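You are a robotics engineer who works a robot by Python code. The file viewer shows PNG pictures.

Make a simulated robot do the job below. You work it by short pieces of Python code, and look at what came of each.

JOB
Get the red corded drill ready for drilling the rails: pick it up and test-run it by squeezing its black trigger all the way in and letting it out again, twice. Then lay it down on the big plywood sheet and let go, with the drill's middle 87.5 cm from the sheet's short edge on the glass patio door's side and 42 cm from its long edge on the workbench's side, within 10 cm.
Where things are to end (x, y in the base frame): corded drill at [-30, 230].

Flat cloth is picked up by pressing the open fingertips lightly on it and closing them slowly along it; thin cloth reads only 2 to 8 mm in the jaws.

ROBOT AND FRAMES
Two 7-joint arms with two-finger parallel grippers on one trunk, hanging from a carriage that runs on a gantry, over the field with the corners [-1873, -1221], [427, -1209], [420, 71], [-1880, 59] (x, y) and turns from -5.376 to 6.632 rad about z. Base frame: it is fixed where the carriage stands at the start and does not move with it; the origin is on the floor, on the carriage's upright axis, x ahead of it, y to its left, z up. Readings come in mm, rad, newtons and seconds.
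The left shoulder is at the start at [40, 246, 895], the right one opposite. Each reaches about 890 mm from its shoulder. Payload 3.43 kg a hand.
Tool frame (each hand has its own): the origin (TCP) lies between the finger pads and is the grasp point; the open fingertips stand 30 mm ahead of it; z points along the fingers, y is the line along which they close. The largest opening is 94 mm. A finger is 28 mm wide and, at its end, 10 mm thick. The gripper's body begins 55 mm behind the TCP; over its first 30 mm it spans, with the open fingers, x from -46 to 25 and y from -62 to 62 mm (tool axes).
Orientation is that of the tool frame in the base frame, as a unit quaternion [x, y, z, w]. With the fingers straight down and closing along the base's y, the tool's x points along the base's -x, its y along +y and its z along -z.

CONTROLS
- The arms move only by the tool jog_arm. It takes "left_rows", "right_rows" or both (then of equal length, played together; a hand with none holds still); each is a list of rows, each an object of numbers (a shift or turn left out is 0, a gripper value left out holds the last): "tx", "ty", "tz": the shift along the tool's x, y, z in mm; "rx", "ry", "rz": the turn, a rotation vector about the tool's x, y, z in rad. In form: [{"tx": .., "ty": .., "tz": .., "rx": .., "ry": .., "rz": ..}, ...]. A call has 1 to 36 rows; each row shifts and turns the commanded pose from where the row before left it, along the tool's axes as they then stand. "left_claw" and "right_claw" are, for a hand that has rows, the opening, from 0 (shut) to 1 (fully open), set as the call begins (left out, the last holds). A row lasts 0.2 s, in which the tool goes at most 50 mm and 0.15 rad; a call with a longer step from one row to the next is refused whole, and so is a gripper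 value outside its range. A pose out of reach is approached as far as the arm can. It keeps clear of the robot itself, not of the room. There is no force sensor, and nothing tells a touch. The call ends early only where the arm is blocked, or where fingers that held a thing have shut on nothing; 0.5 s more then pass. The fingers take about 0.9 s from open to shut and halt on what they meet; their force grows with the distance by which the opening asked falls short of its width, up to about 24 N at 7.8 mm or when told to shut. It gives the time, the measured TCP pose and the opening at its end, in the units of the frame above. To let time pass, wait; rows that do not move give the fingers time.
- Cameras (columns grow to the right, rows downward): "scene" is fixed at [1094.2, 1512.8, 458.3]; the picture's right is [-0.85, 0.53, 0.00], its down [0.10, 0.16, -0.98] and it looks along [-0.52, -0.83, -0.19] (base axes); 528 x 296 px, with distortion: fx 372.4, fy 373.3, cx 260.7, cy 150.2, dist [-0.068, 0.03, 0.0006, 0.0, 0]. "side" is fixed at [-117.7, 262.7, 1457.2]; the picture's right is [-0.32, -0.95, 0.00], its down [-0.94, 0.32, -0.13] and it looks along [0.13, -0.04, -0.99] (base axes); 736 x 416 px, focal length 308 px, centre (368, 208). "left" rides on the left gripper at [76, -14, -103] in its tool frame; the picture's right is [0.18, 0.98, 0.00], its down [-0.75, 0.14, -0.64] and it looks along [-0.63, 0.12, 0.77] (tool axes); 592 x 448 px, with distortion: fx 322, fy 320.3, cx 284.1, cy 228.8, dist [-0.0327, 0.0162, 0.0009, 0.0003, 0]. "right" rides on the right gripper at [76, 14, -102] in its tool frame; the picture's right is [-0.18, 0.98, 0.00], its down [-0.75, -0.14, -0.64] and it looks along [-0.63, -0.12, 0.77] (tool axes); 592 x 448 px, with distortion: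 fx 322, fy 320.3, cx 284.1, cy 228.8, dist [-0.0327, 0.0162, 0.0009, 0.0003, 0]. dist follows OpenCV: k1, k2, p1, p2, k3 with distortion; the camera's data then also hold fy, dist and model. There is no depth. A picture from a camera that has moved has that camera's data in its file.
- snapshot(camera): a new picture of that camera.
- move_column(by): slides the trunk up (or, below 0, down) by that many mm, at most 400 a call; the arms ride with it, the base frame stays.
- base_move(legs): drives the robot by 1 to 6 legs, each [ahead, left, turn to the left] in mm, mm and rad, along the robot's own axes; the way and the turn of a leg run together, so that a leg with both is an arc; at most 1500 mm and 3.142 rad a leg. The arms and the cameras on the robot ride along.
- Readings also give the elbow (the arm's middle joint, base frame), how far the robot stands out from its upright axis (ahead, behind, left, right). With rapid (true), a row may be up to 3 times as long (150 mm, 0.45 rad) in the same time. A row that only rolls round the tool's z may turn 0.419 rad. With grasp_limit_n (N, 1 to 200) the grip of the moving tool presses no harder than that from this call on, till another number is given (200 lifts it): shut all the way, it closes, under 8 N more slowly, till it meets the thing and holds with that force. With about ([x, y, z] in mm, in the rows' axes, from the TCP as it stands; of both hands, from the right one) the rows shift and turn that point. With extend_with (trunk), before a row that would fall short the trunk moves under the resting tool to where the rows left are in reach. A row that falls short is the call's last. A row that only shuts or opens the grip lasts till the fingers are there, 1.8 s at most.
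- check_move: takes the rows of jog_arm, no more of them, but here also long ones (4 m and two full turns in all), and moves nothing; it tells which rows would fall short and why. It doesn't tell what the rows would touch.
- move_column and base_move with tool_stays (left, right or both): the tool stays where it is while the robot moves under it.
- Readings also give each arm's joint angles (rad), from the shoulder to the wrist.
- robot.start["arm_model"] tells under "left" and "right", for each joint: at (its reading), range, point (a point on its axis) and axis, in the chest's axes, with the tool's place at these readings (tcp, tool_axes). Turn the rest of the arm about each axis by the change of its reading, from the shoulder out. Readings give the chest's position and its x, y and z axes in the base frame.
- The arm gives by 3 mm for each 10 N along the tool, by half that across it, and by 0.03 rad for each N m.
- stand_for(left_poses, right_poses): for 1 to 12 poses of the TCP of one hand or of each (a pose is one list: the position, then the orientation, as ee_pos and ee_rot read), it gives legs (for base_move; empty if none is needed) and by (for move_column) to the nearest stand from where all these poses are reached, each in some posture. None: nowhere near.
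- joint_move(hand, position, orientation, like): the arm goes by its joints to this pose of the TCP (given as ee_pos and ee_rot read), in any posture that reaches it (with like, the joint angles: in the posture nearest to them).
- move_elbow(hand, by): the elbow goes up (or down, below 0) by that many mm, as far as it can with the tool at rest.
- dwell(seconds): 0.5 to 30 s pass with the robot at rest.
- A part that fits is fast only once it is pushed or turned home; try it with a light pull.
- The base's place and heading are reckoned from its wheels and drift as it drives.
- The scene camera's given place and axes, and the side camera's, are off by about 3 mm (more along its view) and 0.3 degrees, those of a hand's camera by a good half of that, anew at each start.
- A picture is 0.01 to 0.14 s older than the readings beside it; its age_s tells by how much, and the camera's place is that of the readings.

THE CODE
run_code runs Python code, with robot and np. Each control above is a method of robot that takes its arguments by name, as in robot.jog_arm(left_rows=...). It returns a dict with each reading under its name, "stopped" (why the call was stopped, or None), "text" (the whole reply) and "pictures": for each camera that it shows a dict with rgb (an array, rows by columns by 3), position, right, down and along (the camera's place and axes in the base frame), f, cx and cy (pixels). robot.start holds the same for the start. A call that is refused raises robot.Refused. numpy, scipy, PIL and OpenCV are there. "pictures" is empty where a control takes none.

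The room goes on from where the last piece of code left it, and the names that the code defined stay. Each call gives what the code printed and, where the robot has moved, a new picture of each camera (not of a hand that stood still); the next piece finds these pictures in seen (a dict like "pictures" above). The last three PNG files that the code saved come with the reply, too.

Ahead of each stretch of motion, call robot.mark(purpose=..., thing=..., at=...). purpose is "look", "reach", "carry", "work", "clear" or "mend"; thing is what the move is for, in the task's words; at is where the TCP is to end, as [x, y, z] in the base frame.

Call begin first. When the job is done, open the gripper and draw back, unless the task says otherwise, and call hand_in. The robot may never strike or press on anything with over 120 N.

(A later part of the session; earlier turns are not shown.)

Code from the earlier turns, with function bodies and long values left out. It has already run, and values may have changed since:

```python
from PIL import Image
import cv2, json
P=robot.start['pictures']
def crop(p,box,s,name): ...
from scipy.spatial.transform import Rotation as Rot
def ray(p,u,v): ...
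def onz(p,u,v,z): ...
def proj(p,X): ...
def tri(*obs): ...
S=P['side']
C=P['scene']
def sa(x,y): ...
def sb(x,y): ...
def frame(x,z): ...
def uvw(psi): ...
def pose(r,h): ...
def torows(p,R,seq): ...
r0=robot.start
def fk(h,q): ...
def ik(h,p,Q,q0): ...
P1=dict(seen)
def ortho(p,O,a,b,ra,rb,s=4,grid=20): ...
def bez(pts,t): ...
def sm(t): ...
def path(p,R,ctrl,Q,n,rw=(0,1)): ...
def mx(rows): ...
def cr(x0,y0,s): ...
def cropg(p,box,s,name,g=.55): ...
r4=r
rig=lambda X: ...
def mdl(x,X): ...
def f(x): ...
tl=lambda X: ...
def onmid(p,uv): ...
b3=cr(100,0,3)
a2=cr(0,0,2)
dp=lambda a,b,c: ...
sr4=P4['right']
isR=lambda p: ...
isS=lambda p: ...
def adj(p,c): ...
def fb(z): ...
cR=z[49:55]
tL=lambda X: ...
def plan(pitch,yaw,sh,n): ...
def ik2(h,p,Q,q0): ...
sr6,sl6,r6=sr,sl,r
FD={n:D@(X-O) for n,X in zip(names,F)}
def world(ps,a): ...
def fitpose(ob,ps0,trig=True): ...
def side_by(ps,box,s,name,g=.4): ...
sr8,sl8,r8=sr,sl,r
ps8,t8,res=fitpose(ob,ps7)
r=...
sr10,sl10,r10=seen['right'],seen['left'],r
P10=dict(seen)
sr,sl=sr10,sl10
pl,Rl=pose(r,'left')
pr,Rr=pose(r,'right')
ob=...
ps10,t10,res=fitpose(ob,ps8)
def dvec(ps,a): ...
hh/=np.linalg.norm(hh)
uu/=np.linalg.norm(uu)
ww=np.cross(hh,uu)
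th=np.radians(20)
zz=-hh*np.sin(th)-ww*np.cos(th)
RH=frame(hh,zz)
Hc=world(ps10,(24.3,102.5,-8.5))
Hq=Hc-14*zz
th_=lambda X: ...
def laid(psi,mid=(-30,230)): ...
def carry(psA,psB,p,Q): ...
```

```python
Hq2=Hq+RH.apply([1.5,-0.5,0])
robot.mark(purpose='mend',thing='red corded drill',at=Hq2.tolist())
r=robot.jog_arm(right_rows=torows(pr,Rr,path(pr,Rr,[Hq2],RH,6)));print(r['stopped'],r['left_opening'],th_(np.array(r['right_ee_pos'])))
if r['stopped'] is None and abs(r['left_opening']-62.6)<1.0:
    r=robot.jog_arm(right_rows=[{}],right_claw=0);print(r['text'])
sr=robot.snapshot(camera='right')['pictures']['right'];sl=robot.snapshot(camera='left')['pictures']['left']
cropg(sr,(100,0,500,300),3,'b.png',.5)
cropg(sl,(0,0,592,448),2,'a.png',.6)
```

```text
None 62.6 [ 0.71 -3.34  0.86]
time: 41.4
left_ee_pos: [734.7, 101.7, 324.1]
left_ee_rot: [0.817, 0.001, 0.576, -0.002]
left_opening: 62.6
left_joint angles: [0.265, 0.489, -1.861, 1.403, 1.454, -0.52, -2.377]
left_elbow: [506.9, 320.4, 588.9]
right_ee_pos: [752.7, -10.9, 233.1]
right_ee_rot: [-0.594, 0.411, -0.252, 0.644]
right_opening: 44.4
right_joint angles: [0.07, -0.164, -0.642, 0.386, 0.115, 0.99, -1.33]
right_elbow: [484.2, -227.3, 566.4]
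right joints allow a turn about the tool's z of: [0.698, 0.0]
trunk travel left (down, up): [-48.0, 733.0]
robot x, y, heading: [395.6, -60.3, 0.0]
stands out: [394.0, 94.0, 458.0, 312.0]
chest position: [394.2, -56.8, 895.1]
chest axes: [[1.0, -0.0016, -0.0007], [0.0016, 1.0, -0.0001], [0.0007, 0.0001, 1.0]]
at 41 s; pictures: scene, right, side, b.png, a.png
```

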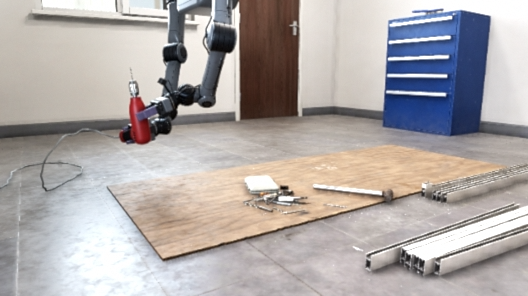

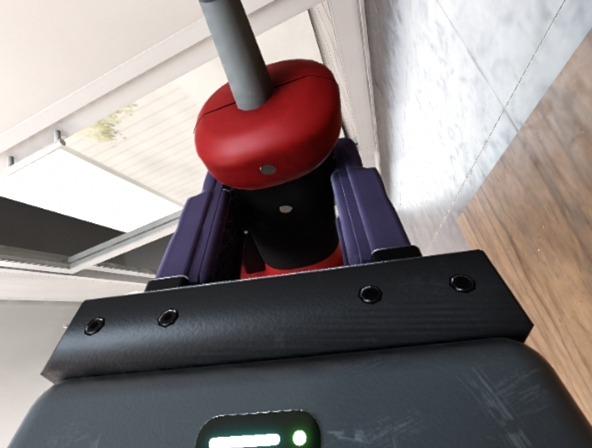

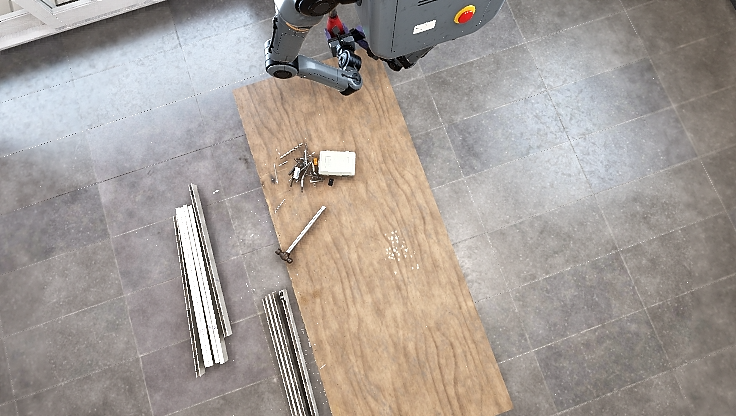

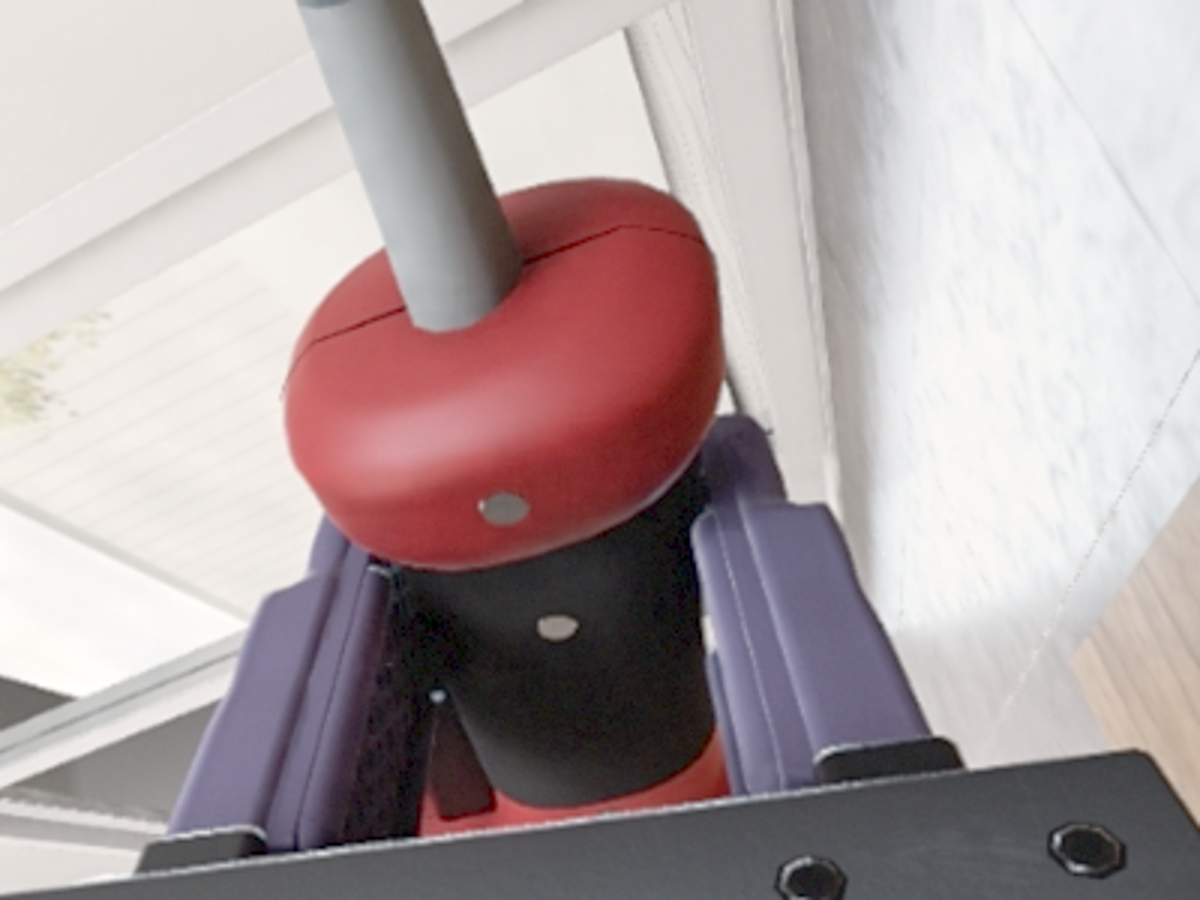

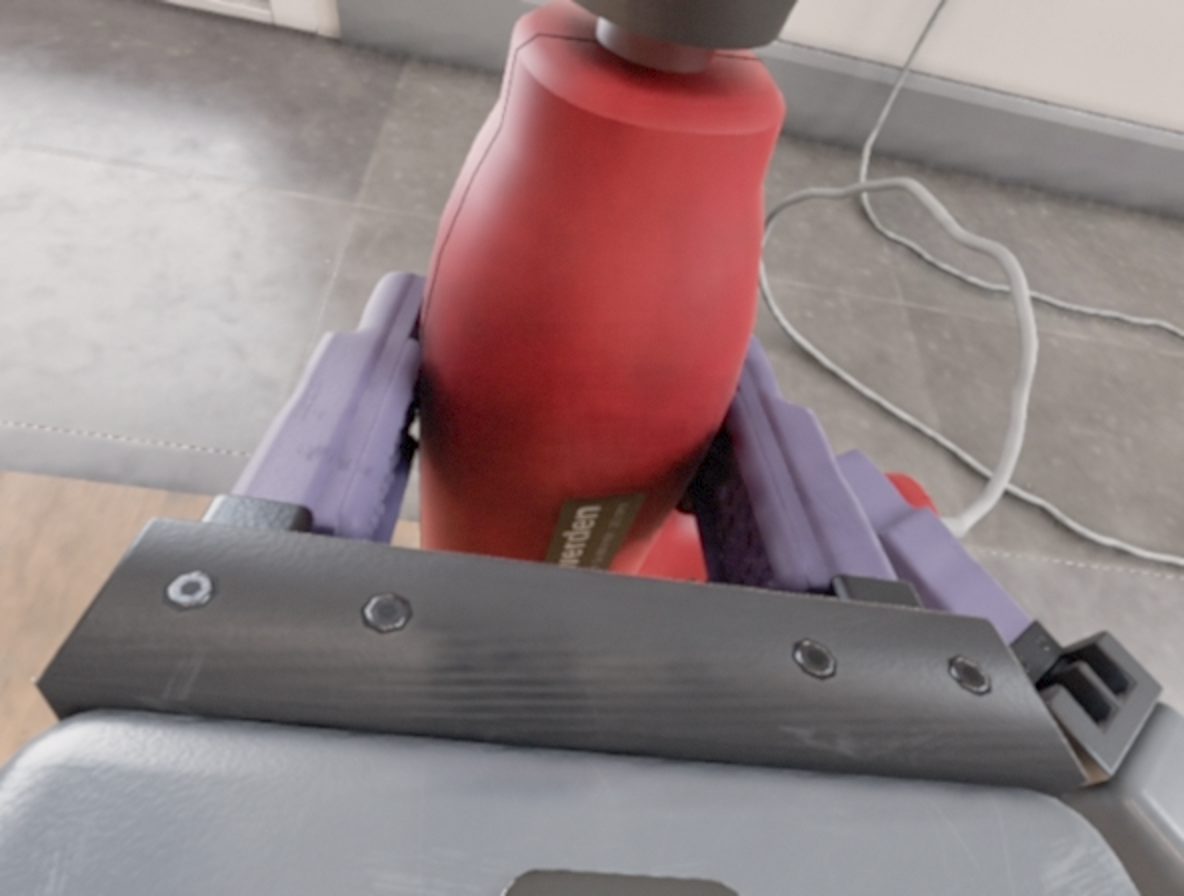

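```python
pl,Rl=pose(r,'left');pr,Rr=pose(r,'right');r11=r
ps11=carry(pose(r10,'left'),(pl,Rl),*ps10)
def dual(psA,psB,hands,n,lift=0,rw=(0,1),ref=(70,40,-5)):
    a=world(psA,ref);b=world(psB,ref);rv=(psB[1]*psA[1].inv()).as_rotvec();out=[[] for _ in hands]
    for i in range(1,n+1):
        t=i/n;c=bez([a,b+[0,0,lift],b] if lift else [a,b],sm(t));M=Rot.from_rotvec(rv*sm((t-rw[0])/(rw[1]-rw[0])))
        for o,(p_,Q_) in zip(out,hands): o.append((c+M.apply(p_-a),M*Q_))
    return out
chest=np.array(r['chest position'])
for psi,bx,by,hd in [(20,-200,50,22),(20,-180,50,20),(25,-190,50,28)]:
    pf=laid(psi);fut=(np.array([bx,by,850.]),Rot.from_rotvec([0,0,np.radians(hd)]))
    pfn=carry(fut,(chest,Rot.identity()),*pf);up=(pfn[0]+[0,0,25],pfn[1])
    Ls,Rs=dual(ps11,up,[(pl,Rl),(pr,Rr)],28,lift=70)
    L2,R2=dual(up,pfn,[Ls[-1],Rs[-1]],4)
    L=torows(pl,Rl,Ls+L2);Rw=torows(pr,Rr,Rs+R2)
    print(psi,bx,by,hd,mx(L),mx(Rw),robot.check_move(left_rows=L,right_rows=Rw)['text'])
    for h,sq in (('left',Ls+L2),('right',Rs+R2)):
        q=np.array(r[h+'_joint angles'])
        for a in sq[3::7]:
            q,e=ik2(h,a[0]-chest,a[1],q);print('  ',h,q,round(e,1))
```

```text
20 -200 50 22 (np.float64(12.705108571698288), np.float64(0.07835266659125266)) (np.float64(17.05885095294364), np.float64(0.07835266659125263)) every row is in reach
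   left [-0.03  0.52 -1.4   1.51  1.17 -0.31 -2.52] 0.0
   left [ 0.    0.64 -1.46  1.63  0.84 -0.63 -2.32] 0.0
   left [ 0.05  0.62 -1.21  1.51 -0.15 -0.73 -1.79] 0.0
   left [ 0.23  0.4  -1.11  1.02 -0.73 -0.52 -1.62] 0.0
   left [ 0.3   0.27 -1.19  0.72 -0.72 -0.37 -1.67] 0.0
   right [-0.03 -0.12 -0.66  0.55  0.13  0.87 -1.3 ] 0.1
   right [-0.26  0.   -0.79  0.88  0.27  0.41 -1.07] 0.0
   right [-0.3   0.09 -0.91  1.05  0.22 -0.14 -0.75] 0.0
   right [-0.19  0.1  -0.94  1.04 -0.04 -0.46 -0.42] 0.0
   right [-0.08  0.06 -1.04  0.84 -0.09 -0.38 -0.27] 0.0
20 -180 50 20 (np.float64(13.800080649375547), np.float64(0.07813149321342504)) (np.float64(18.347306077842344), np.float64(0.07813149321342469)) every row is in reach
   left [-0.04  0.53 -1.4   1.52  1.18 -0.3  -2.52] 0.0
   left [-0.03  0.66 -1.45  1.64  0.87 -0.6  -2.33] 0.0
   left [ 0.01  0.67 -1.23  1.55 -0.09 -0.71 -1.78] 0.0
   left [ 0.18  0.46 -1.13  1.1  -0.69 -0.51 -1.58] 0.0
   left [ 0.25  0.35 -1.19  0.84 -0.69 -0.38 -1.63] 0.0
   right [-0.04 -0.12 -0.66  0.55  0.14  0.86 -1.3 ] 0.1
   right [-0.28 -0.   -0.81  0.88  0.28  0.42 -1.08] 0.0
   right [-0.32  0.08 -0.94  1.04  0.25 -0.13 -0.77] 0.0
   right [-0.21  0.09 -0.97  1.03 -0.02 -0.46 -0.44] 0.0
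   right [-0.1   0.04 -1.07  0.83 -0.07 -0.38 -0.29] 0.0
25 -190 50 28 (np.float64(12.786289558226237), np.float64(0.07847663399468437)) (np.float64(17.21129927276311), np.float64(0.07847663399468435)) every row is in reach
   left [-0.03  0.52 -1.4   1.51  1.17 -0.31 -2.52] 0.0
   left [ 0.01  0.62 -1.47  1.62  0.85 -0.64 -2.34] 0.0
   left [ 0.05  0.58 -1.2   1.5  -0.15 -0.75 -1.82] 0.0
   left [ 0.22  0.35 -1.1   1.   -0.73 -0.55 -1.64] 0.0
   left [ 0.31  0.22 -1.17  0.69 -0.72 -0.4  -1.7 ] 0.0
   right [-0.03 -0.11 -0.66  0.55  0.14  0.86 -1.3 ] 0.1
   right [-0.27  0.02 -0.78  0.9   0.26  0.41 -1.06] 0.0
   right [-0.32  0.12 -0.89  1.08  0.21 -0.13 -0.74] 0.0
   right [-0.21  0.14 -0.92  1.08 -0.06 -0.45 -0.41] 0.0
   right [-0.11  0.1  -1.01  0.89 -0.1  -0.38 -0.28] 0.0
at 41 s; pictures: scene, side
```

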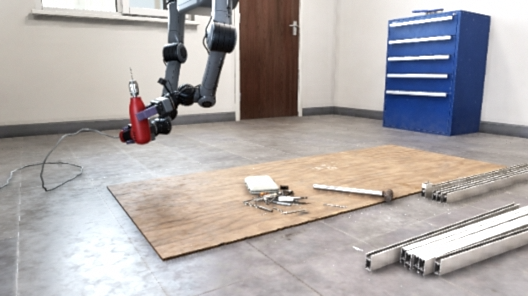

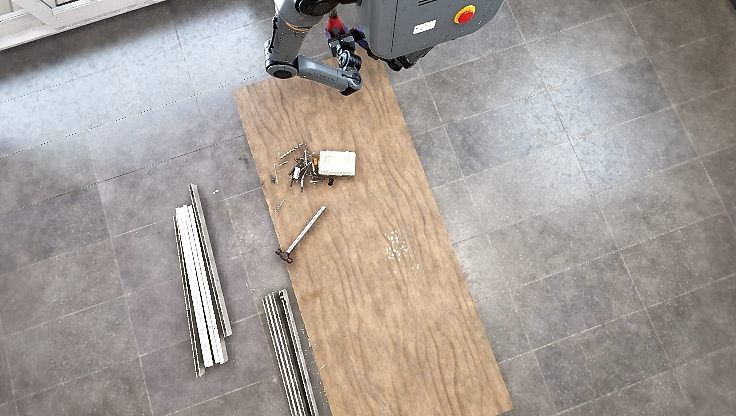

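```python
tht=np.radians(21);d=np.array([-200,48.])-chest[:2]
c_,s_=np.cos(tht/2),np.sin(tht/2);leg=(tht/2)/s_*np.array([c_*d[0]+s_*d[1],-s_*d[0]+c_*d[1]]);print(leg)
robot.mark(purpose='carry',thing='red corded drill',at=[-40,271,54])
r=robot.base_move(legs=[[float(leg[0]),float(leg[1]),float(tht)]]);print(r['text'])
```

```text
[-568.33  212.52]
time: 45.3
left_ee_pos: [67.8, 319.5, 324.1]
left_ee_rot: [0.804, 0.145, 0.567, -0.104]
left_opening: 62.6
left_joint angles: [0.265, 0.489, -1.861, 1.403, 1.454, -0.52, -2.379]
left_elbow: [-218.4, 444.4, 587.7]
right_ee_pos: [124.2, 221.3, 232.5]
right_ee_rot: [-0.659, 0.298, -0.133, 0.678]
right_opening: 44.4
right_joint angles: [0.068, -0.164, -0.642, 0.386, 0.115, 0.99, -1.33]
right_elbow: [-51.7, -74.3, 568.3]
trunk travel left (down, up): [-48.0, 733.0]
robot x, y, heading: [-192.2, 54.2, 0.357]
stands out: [393.0, 94.0, 458.0, 312.0]
chest position: [-195.1, 53.2, 894.1]
chest axes: [[0.9372, 0.3487, -0.0013], [-0.3487, 0.9372, -0.0001], [0.0012, 0.0005, 1.0]]
at 45 s; pictures: scene, right, left, side
```

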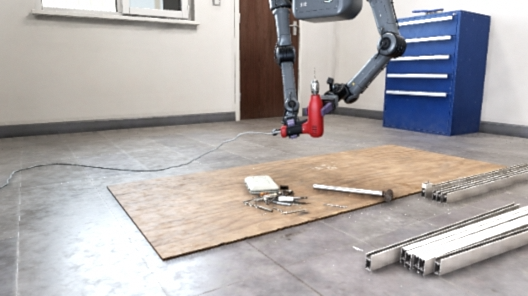

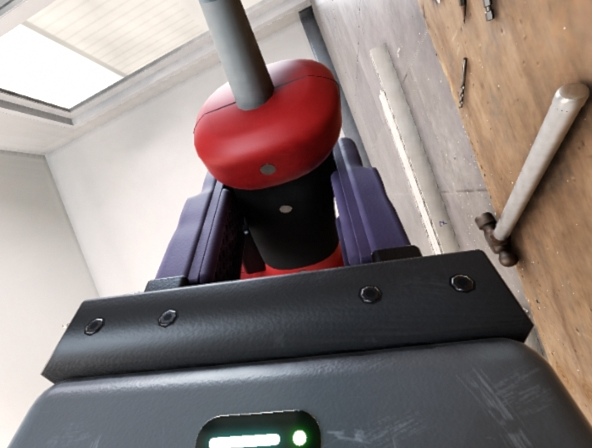

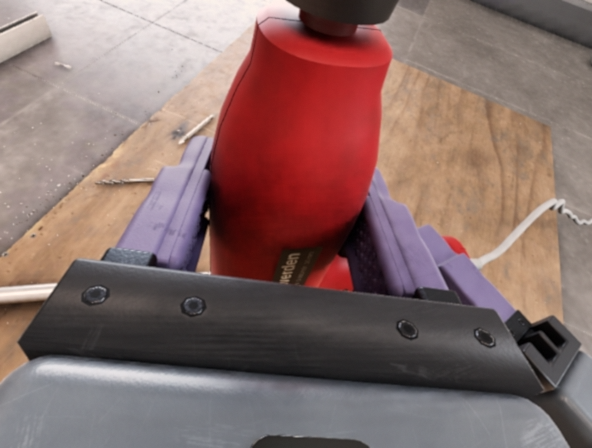

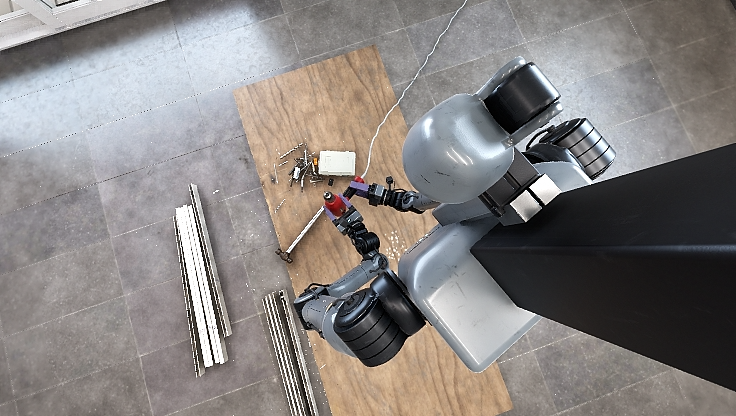

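```python
r12=r;pl,Rl=pose(r,'left');pr,Rr=pose(r,'right')
ps12=carry(pose(r10,'left'),(pl,Rl),*ps10)
print(proj(C,world(ps12,FD['bit'])),proj(C,world(ps12,(-3,-3,-2))),proj(S,world(ps12,(238,-1,-2))))
im=ortho(P1['side'],np.array([0,0,10.]),np.array([1.,0,0]),np.array([0,-1.,0]),(-300,450),(-520,60),s=2,grid=100)
outl=[(0,-34),(130,-35),(180,-20),(238,-18),(238,-3),(285,-1),(238,3),(238,18),(180,18),(130,29),(75,30),(69,81),(50,83),(40,150),(-8,148),(10,35),(0,28)]
for psi,mid,col in [(20,(-30,230),(255,0,0)),(38,(-28,232),(0,0,255))]:
    pf=laid(psi,mid);pts=np.array([world(pf,(a,b,0)) for a,b in outl])
    cv2.polylines(im,[np.int32(np.c_[(pts[:,0]+300)*2,(520-pts[:,1])*2])],True,col,2)
Image.fromarray(im).save('a.png')
cropg(seen['scene'],(260,55,400,205),6,'b.png',.9)
```

```text
[[313.48  68.3 ]] [[316.43 137.29]] [[328.51 194.63]]
at 45 s; pictures: a.png, b.png
```

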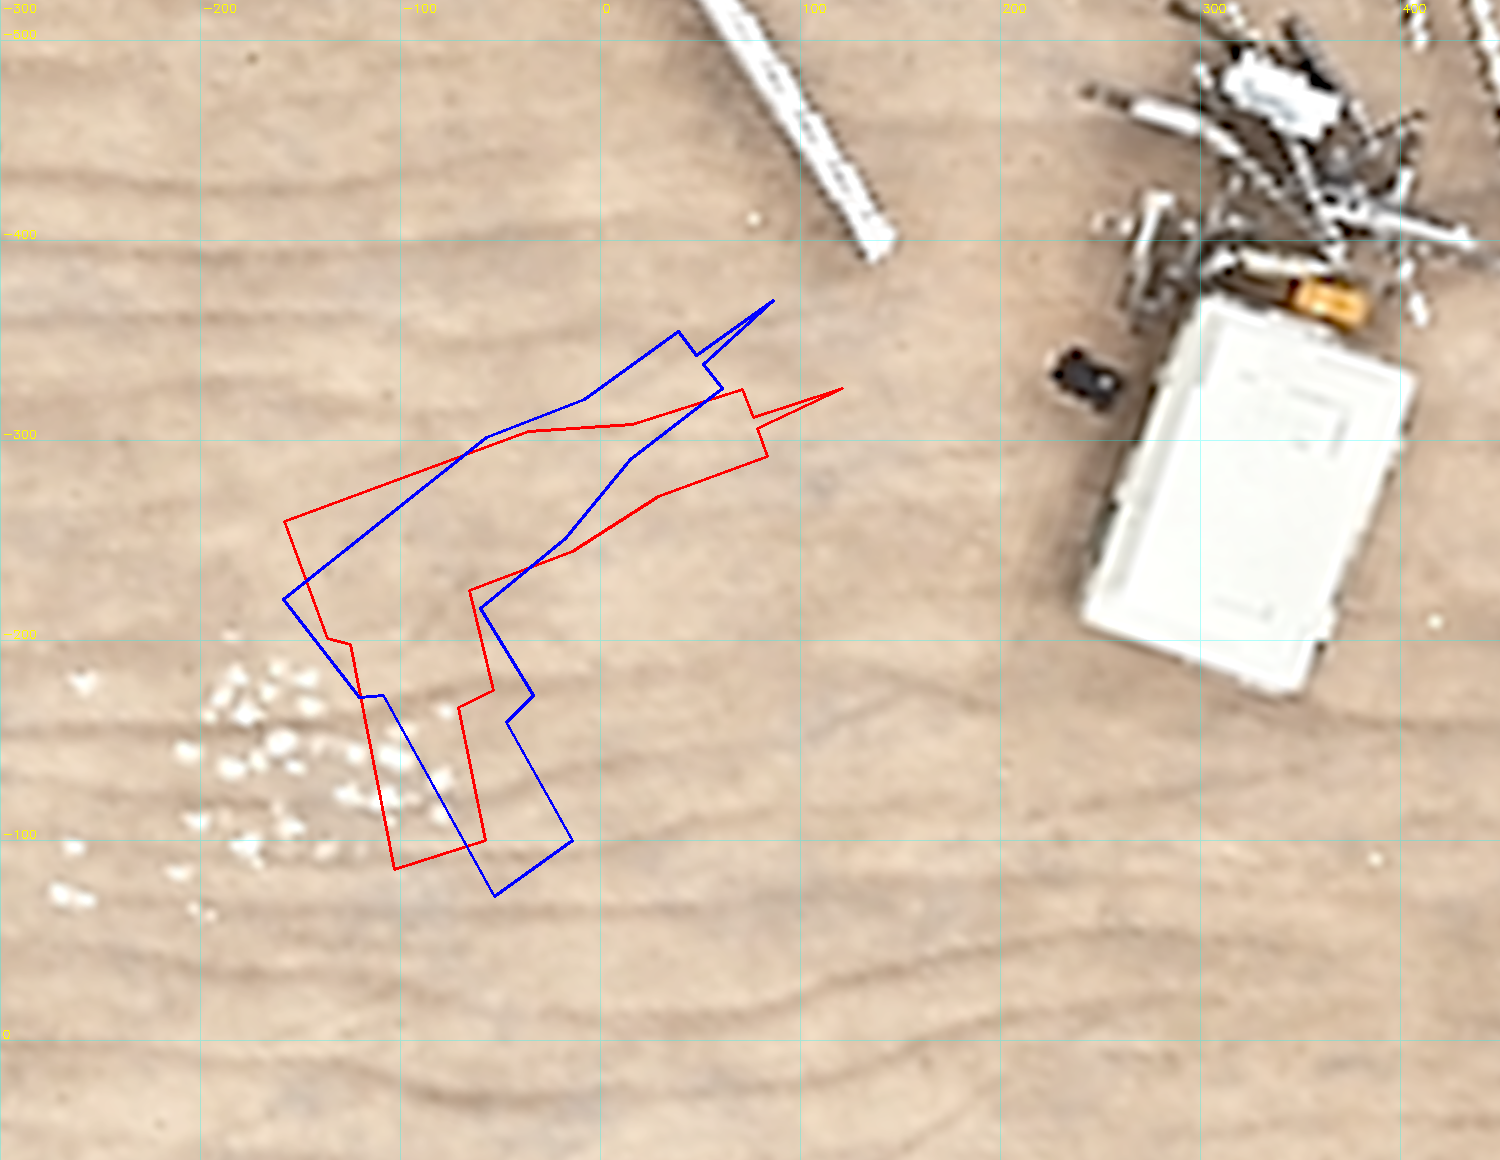

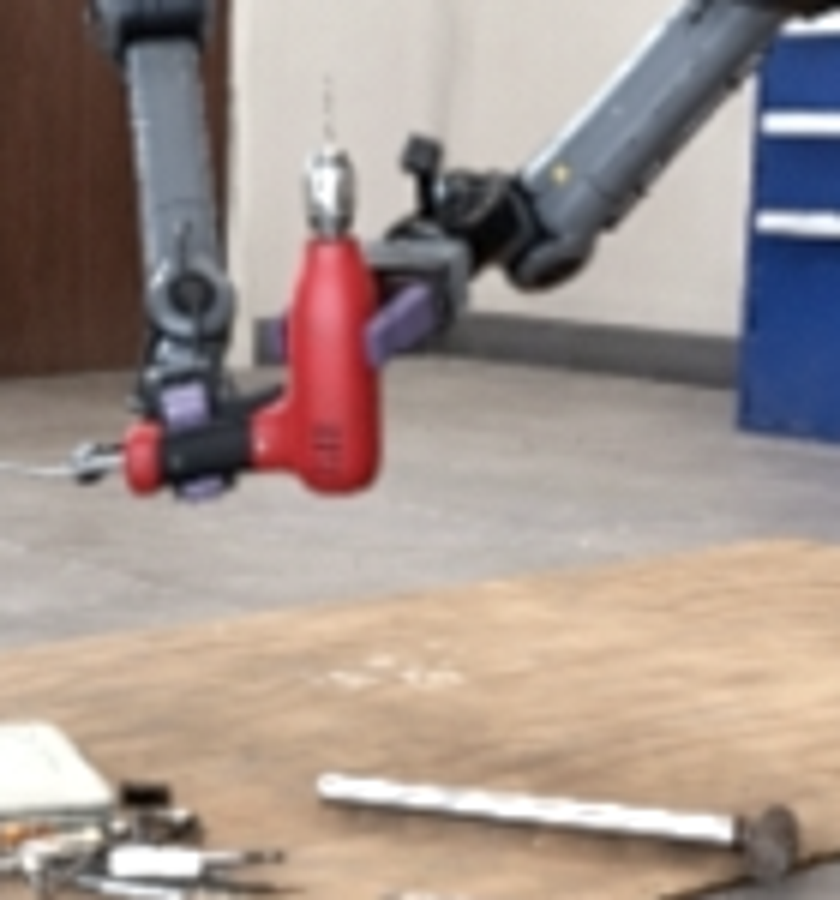

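```python
pf=laid(27);tgt=carry(ps12,pf,pl,Rl)[0]
robot.mark(purpose='carry',thing='red corded drill',at=tgt.tolist())
r=robot.move_column(by=-44);print(r['stopped'],r['left_ee_pos'],r['left_opening'],r['right_opening'])
pl,Rl=pose(r,'left');pr,Rr=pose(r,'right')
ps13=carry(pose(r10,'left'),(pl,Rl),*ps10)
up=(pf[0]+[0,0,18],pf[1])
Ls,Rs,Ds=dual(ps13,up,[(pl,Rl),(pr,Rr),ps13],28,lift=50)
print('tail',[round(world(d,(5,-3,-2))[2]) for d in Ds[::3]],'bit',[round(world(d,FD['bit'])[2]) for d in Ds[::3]])
print('right body low',[round(min((a+A.apply(c))[2] for c in [(25,62,-55),(-46,62,-55),(25,62,-120),(90,30,-102),(0,50,-190),(14,32,30),(-14,32,30)])) for a,A in Rs[::3]])
L=torows(pl,Rl,Ls);Rw=torows(pr,Rr,Rs)
c=robot.check_move(left_rows=L,right_rows=Rw);print(mx(L),mx(Rw),c['text'])
if 'every row' in c['text'] and r['stopped'] is None:
    r=robot.jog_arm(left_rows=L,right_rows=Rw);print(r['text']);print(Ls[-1][0],Rs[-1][0])
```

```text
None [68.6, 319.2, 278.9] 62.6 43.9
tail [168, 156, 135, 112, 91, 75, 65, 60, 58, 58] bit [445, 430, 398, 350, 291, 225, 161, 107, 71, 57]
right body low [124, 116, 103, 86, 62, 46, 37, 34, 34, 34]
(np.float64(14.27635840171882), np.float64(0.07760241324894718)) (np.float64(17.63844217051988), np.float64(0.07760241324894732)) every row is in reach
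time: 52.4
left_ee_pos: [-44.7, 271.2, 74.5]
left_ee_rot: [0.965, 0.215, -0.082, 0.122]
left_opening: 62.4
left_joint angles: [0.23, 0.401, -1.161, 0.974, -0.707, -0.429, -1.475]
left_elbow: [-198.6, 426.1, 539.5]
right_ee_pos: [-70.6, 129.0, 67.5]
right_ee_rot: [0.781, -0.595, -0.15, -0.115]
right_opening: 43.2
right_joint angles: [-0.297, -0.082, -0.497, 0.974, -0.138, -0.546, -0.96]
right_elbow: [-154.2, -148.7, 523.7]
left joints allow a turn about the tool's z of: [2.443, -4.014]
right joints allow a turn about the tool's z of: [0.349, -4.189]
trunk travel left (down, up): [-4.0, 777.0]
robot x, y, heading: [-192.3, 54.2, 0.357]
stands out: [339.0, 116.0, 432.0, 308.0]
chest position: [-193.4, 52.7, 849.1]
chest axes: [[0.9372, 0.3487, 0.0], [-0.3487, 0.9372, -0.0003], [-0.0001, 0.0003, 1.0]]
[-45.53 269.79  71.96] [-74.16 127.88  67.27]
at 52 s; pictures: scene, right, left, side
```

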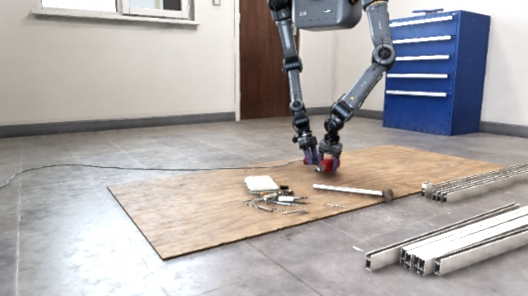

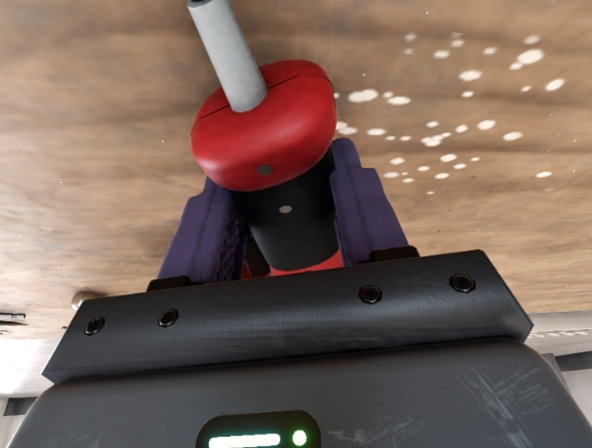

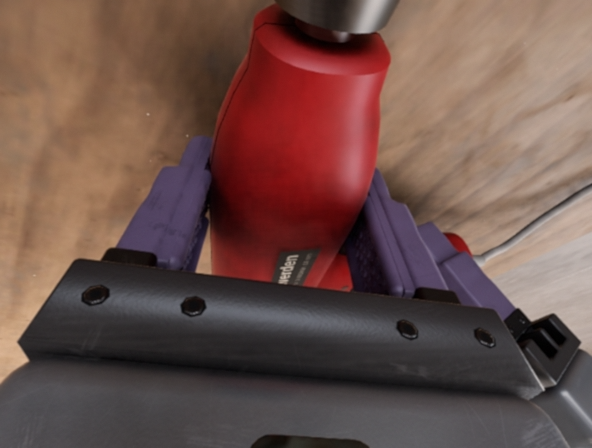

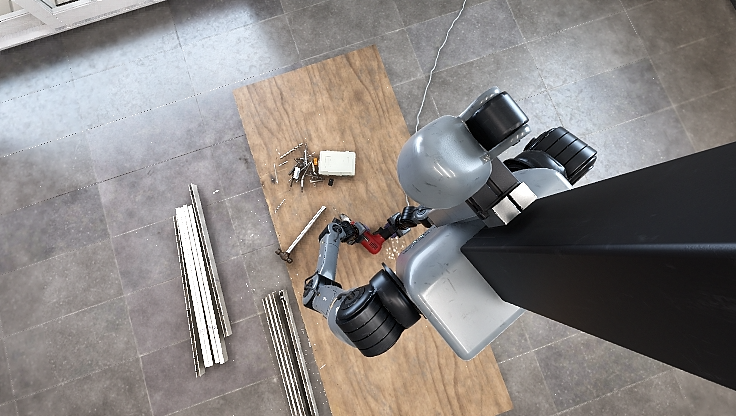

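```python
pl,Rl=pose(r,'left');pr,Rr=pose(r,'right')
dz=np.array([0,0,-19.5])
print('lowest tips',min((pl+dz+Rl.apply([a,b,30]))[2] for a in(-14,14) for b in(-52,52)),min((pr+dz+Rr.apply([a,b,30]))[2] for a in(-14,14) for b in(-45,45)))
robot.mark(purpose='carry',thing='red corded drill',at=(pl+dz).tolist())
r=robot.jog_arm(left_rows=torows(pl,Rl,path(pl,Rl,[pl+dz],Rl,5)),right_rows=torows(pr,Rr,path(pr,Rr,[pr+dz],Rr,5)));print(r['text'])
sc=robot.snapshot(camera='scene')['pictures']['scene'];cropg(sc,(275,135,365,200),10,'a.png',.8)
sl=robot.snapshot(camera='left')['pictures']['left'];sr=robot.snapshot(camera='right')['pictures']['right']
side_by([sl,sr],(0,0,592,448),1,'b.png',1)
if r['left_ee_pos'][2]<58:
    robot.mark(purpose='clear',thing='red corded drill',at=list(r['left_ee_pos']))
    r=robot.jog_arm(left_rows=[{}],right_rows=[{}],left_claw=0.9,right_claw=0.75);print(r['text'])
```

```text
lowest tips 12.924624996746928 14.895652843671819
time: 53.7
left_ee_pos: [-44.4, 270.8, 55.7]
left_ee_rot: [0.965, 0.218, -0.086, 0.116]
left_opening: 62.4
left_joint angles: [0.25, 0.335, -1.178, 0.836, -0.682, -0.387, -1.515]
left_elbow: [-185.1, 411.5, 538.0]
right_ee_pos: [-72.7, 129.5, 50.3]
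right_ee_rot: [0.78, -0.596, -0.155, -0.11]
right_opening: 43.2
right_joint angles: [-0.234, -0.106, -0.487, 0.833, -0.15, -0.483, -0.958]
right_elbow: [-133.5, -130.8, 516.5]
left joints allow a turn about the tool's z of: [2.443, -4.014]
right joints allow a turn about the tool's z of: [0.349, -4.189]
trunk travel left (down, up): [-4.0, 777.0]
robot x, y, heading: [-192.3, 54.1, 0.357]
stands out: [339.0, 94.0, 409.0, 310.0]
chest position: [-193.5, 52.6, 849.4]
chest axes: [[0.9373, 0.3486, -0.0001], [-0.3486, 0.9373, -0.0004], [0.0, 0.0004, 1.0]]
time: 55.4
left_ee_pos: [-43.3, 274.3, 53.5]
left_ee_rot: [0.966, 0.212, -0.081, 0.122]
left_opening: 84.5
left_joint angles: [0.251, 0.332, -1.185, 0.819, -0.667, -0.361, -1.539]
left_elbow: [-185.5, 411.1, 533.0]
right_ee_pos: [-70.8, 127.8, 48.6]
right_ee_rot: [0.783, -0.593, -0.151, -0.114]
right_opening: 70.2
right_joint angles: [-0.234, -0.105, -0.494, 0.829, -0.143, -0.471, -0.967]
right_elbow: [-135.4, -133.3, 518.8]
left joints allow a turn about the tool's z of: [2.443, -4.014]
right joints allow a turn about the tool's z of: [0.349, -4.189]
trunk travel left (down, up): [-4.0, 777.0]
robot x, y, heading: [-192.3, 54.2, 0.357]
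stands out: [340.0, 94.0, 408.0, 309.0]
chest position: [-193.5, 53.1, 849.1]
chest axes: [[0.9373, 0.3487, 0.0], [-0.3487, 0.9373, 0.0], [-0.0001, 0.0, 1.0]]
at 55 s; pictures: scene, right, left, side, a.png, b.png
```

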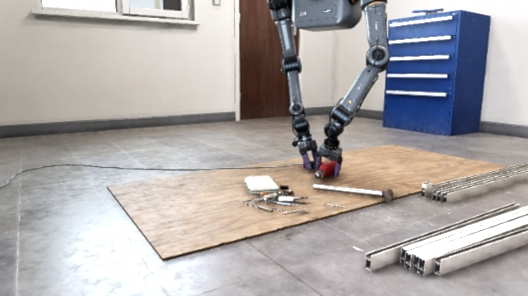

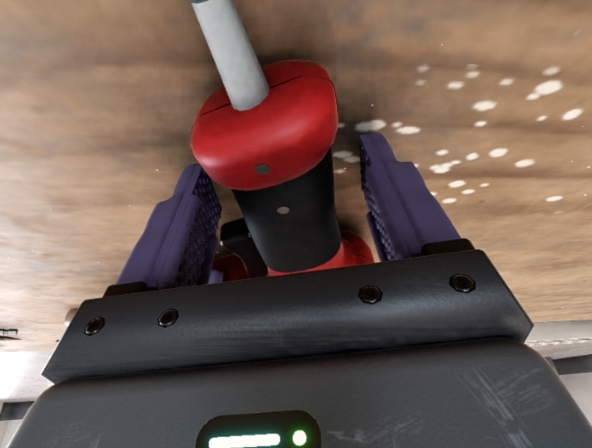

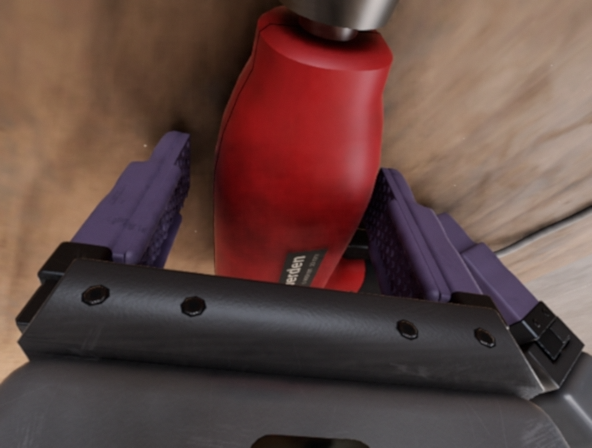

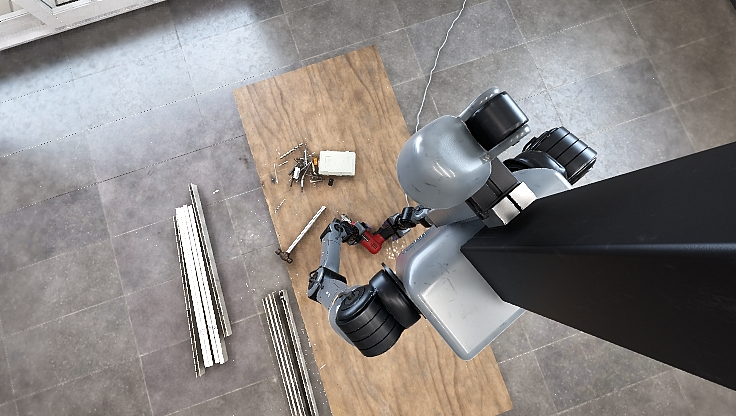

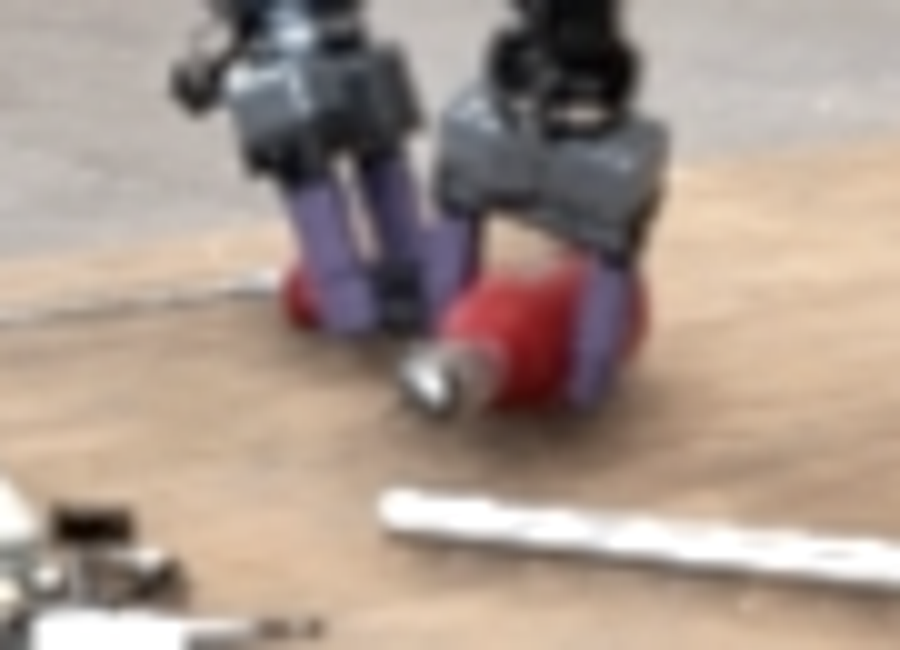

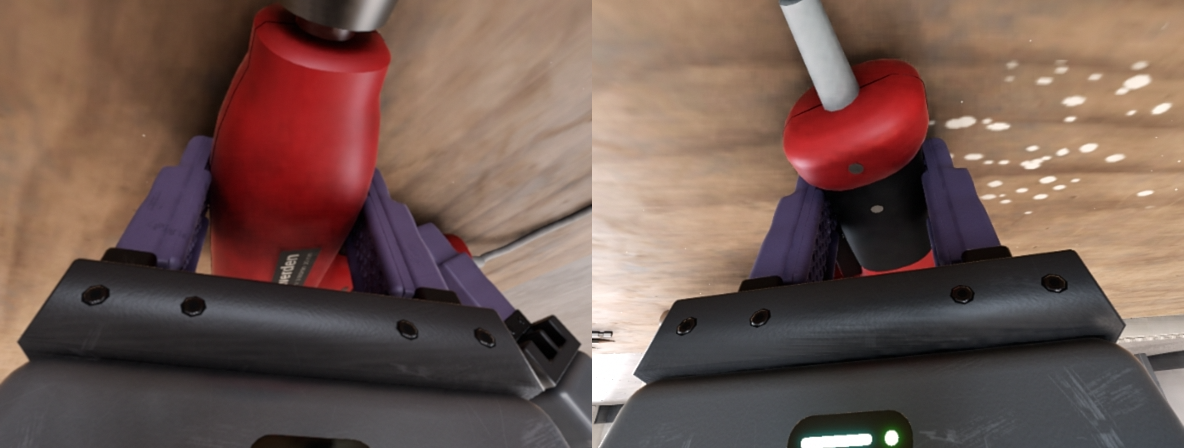

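```python
pl,Rl=pose(r,'left');pr,Rr=pose(r,'right')
el=pl+Rl.apply([0,0,-170]);er=pr+Rr.apply([0,0,-180])
L=torows(pl,Rl,path(pl,Rl,[el],Rl,9));Rw=torows(pr,Rr,path(pr,Rr,[er],Rr,9))
c=robot.check_move(left_rows=L,right_rows=Rw);print(c['text'])
if 'every row' in c['text']:
    robot.mark(purpose='clear',thing='red corded drill',at=el.tolist())
    r=robot.jog_arm(left_rows=L,right_rows=Rw);print(r['text'])
sd=robot.snapshot(camera='side')['pictures']['side'];sc=robot.snapshot(camera='scene')['pictures']['scene']
im=ortho(sd,np.array([0,0,40.]),np.array([1.,0,0]),np.array([0,-1.,0]),(-300,450),(-520,60),s=2,grid=100)
pts=np.array([world(pf,(a,b,0)) for a,b in outl]);cv2.polylines(im,[np.int32(np.c_[(pts[:,0]+300)*2,(520-pts[:,1])*2])],True,(0,0,255),1)
cv2.circle(im,(540,580),200,(0,255,0),1);cv2.circle(im,(540,580),4,(0,255,0),-1)
Image.fromarray(im).save('a.png')
side_by([P1['side'],sd],(160,120,420,416),3,'b.png',1)
cropg(sc,(220,110,410,230),6,'c.png',.9)
```

```text
every row is in reach
time: 57.7
left_ee_pos: [-25.9, 319.0, 215.0]
left_ee_rot: [0.966, 0.212, -0.081, 0.122]
left_opening: 84.5
left_joint angles: [0.253, 0.707, -1.025, 1.567, -1.07, -0.553, -1.119]
left_elbow: [-231.6, 513.0, 586.4]
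right_ee_pos: [-53.9, 64.2, 215.0]
right_ee_rot: [0.783, -0.593, -0.151, -0.114]
right_opening: 70.2
right_joint angles: [-0.649, 0.108, -0.384, 1.784, -0.34, -0.949, -0.836]
right_elbow: [-230.9, -250.1, 562.7]
left joints allow a turn about the tool's z of: [2.094, -5.585]
right joints allow a turn about the tool's z of: [0.524, -4.014]
trunk travel left (down, up): [-4.0, 777.0]
robot x, y, heading: [-192.3, 54.2, 0.357]
stands out: [372.0, 221.0, 529.0, 335.0]
chest position: [-193.5, 53.2, 849.3]
chest axes: [[0.9372, 0.3487, 0.0001], [-0.3487, 0.9372, 0.0], [-0.0001, 0.0, 1.0]]
at 58 s; pictures: scene, right, left, side, a.png, b.png, c.png
```

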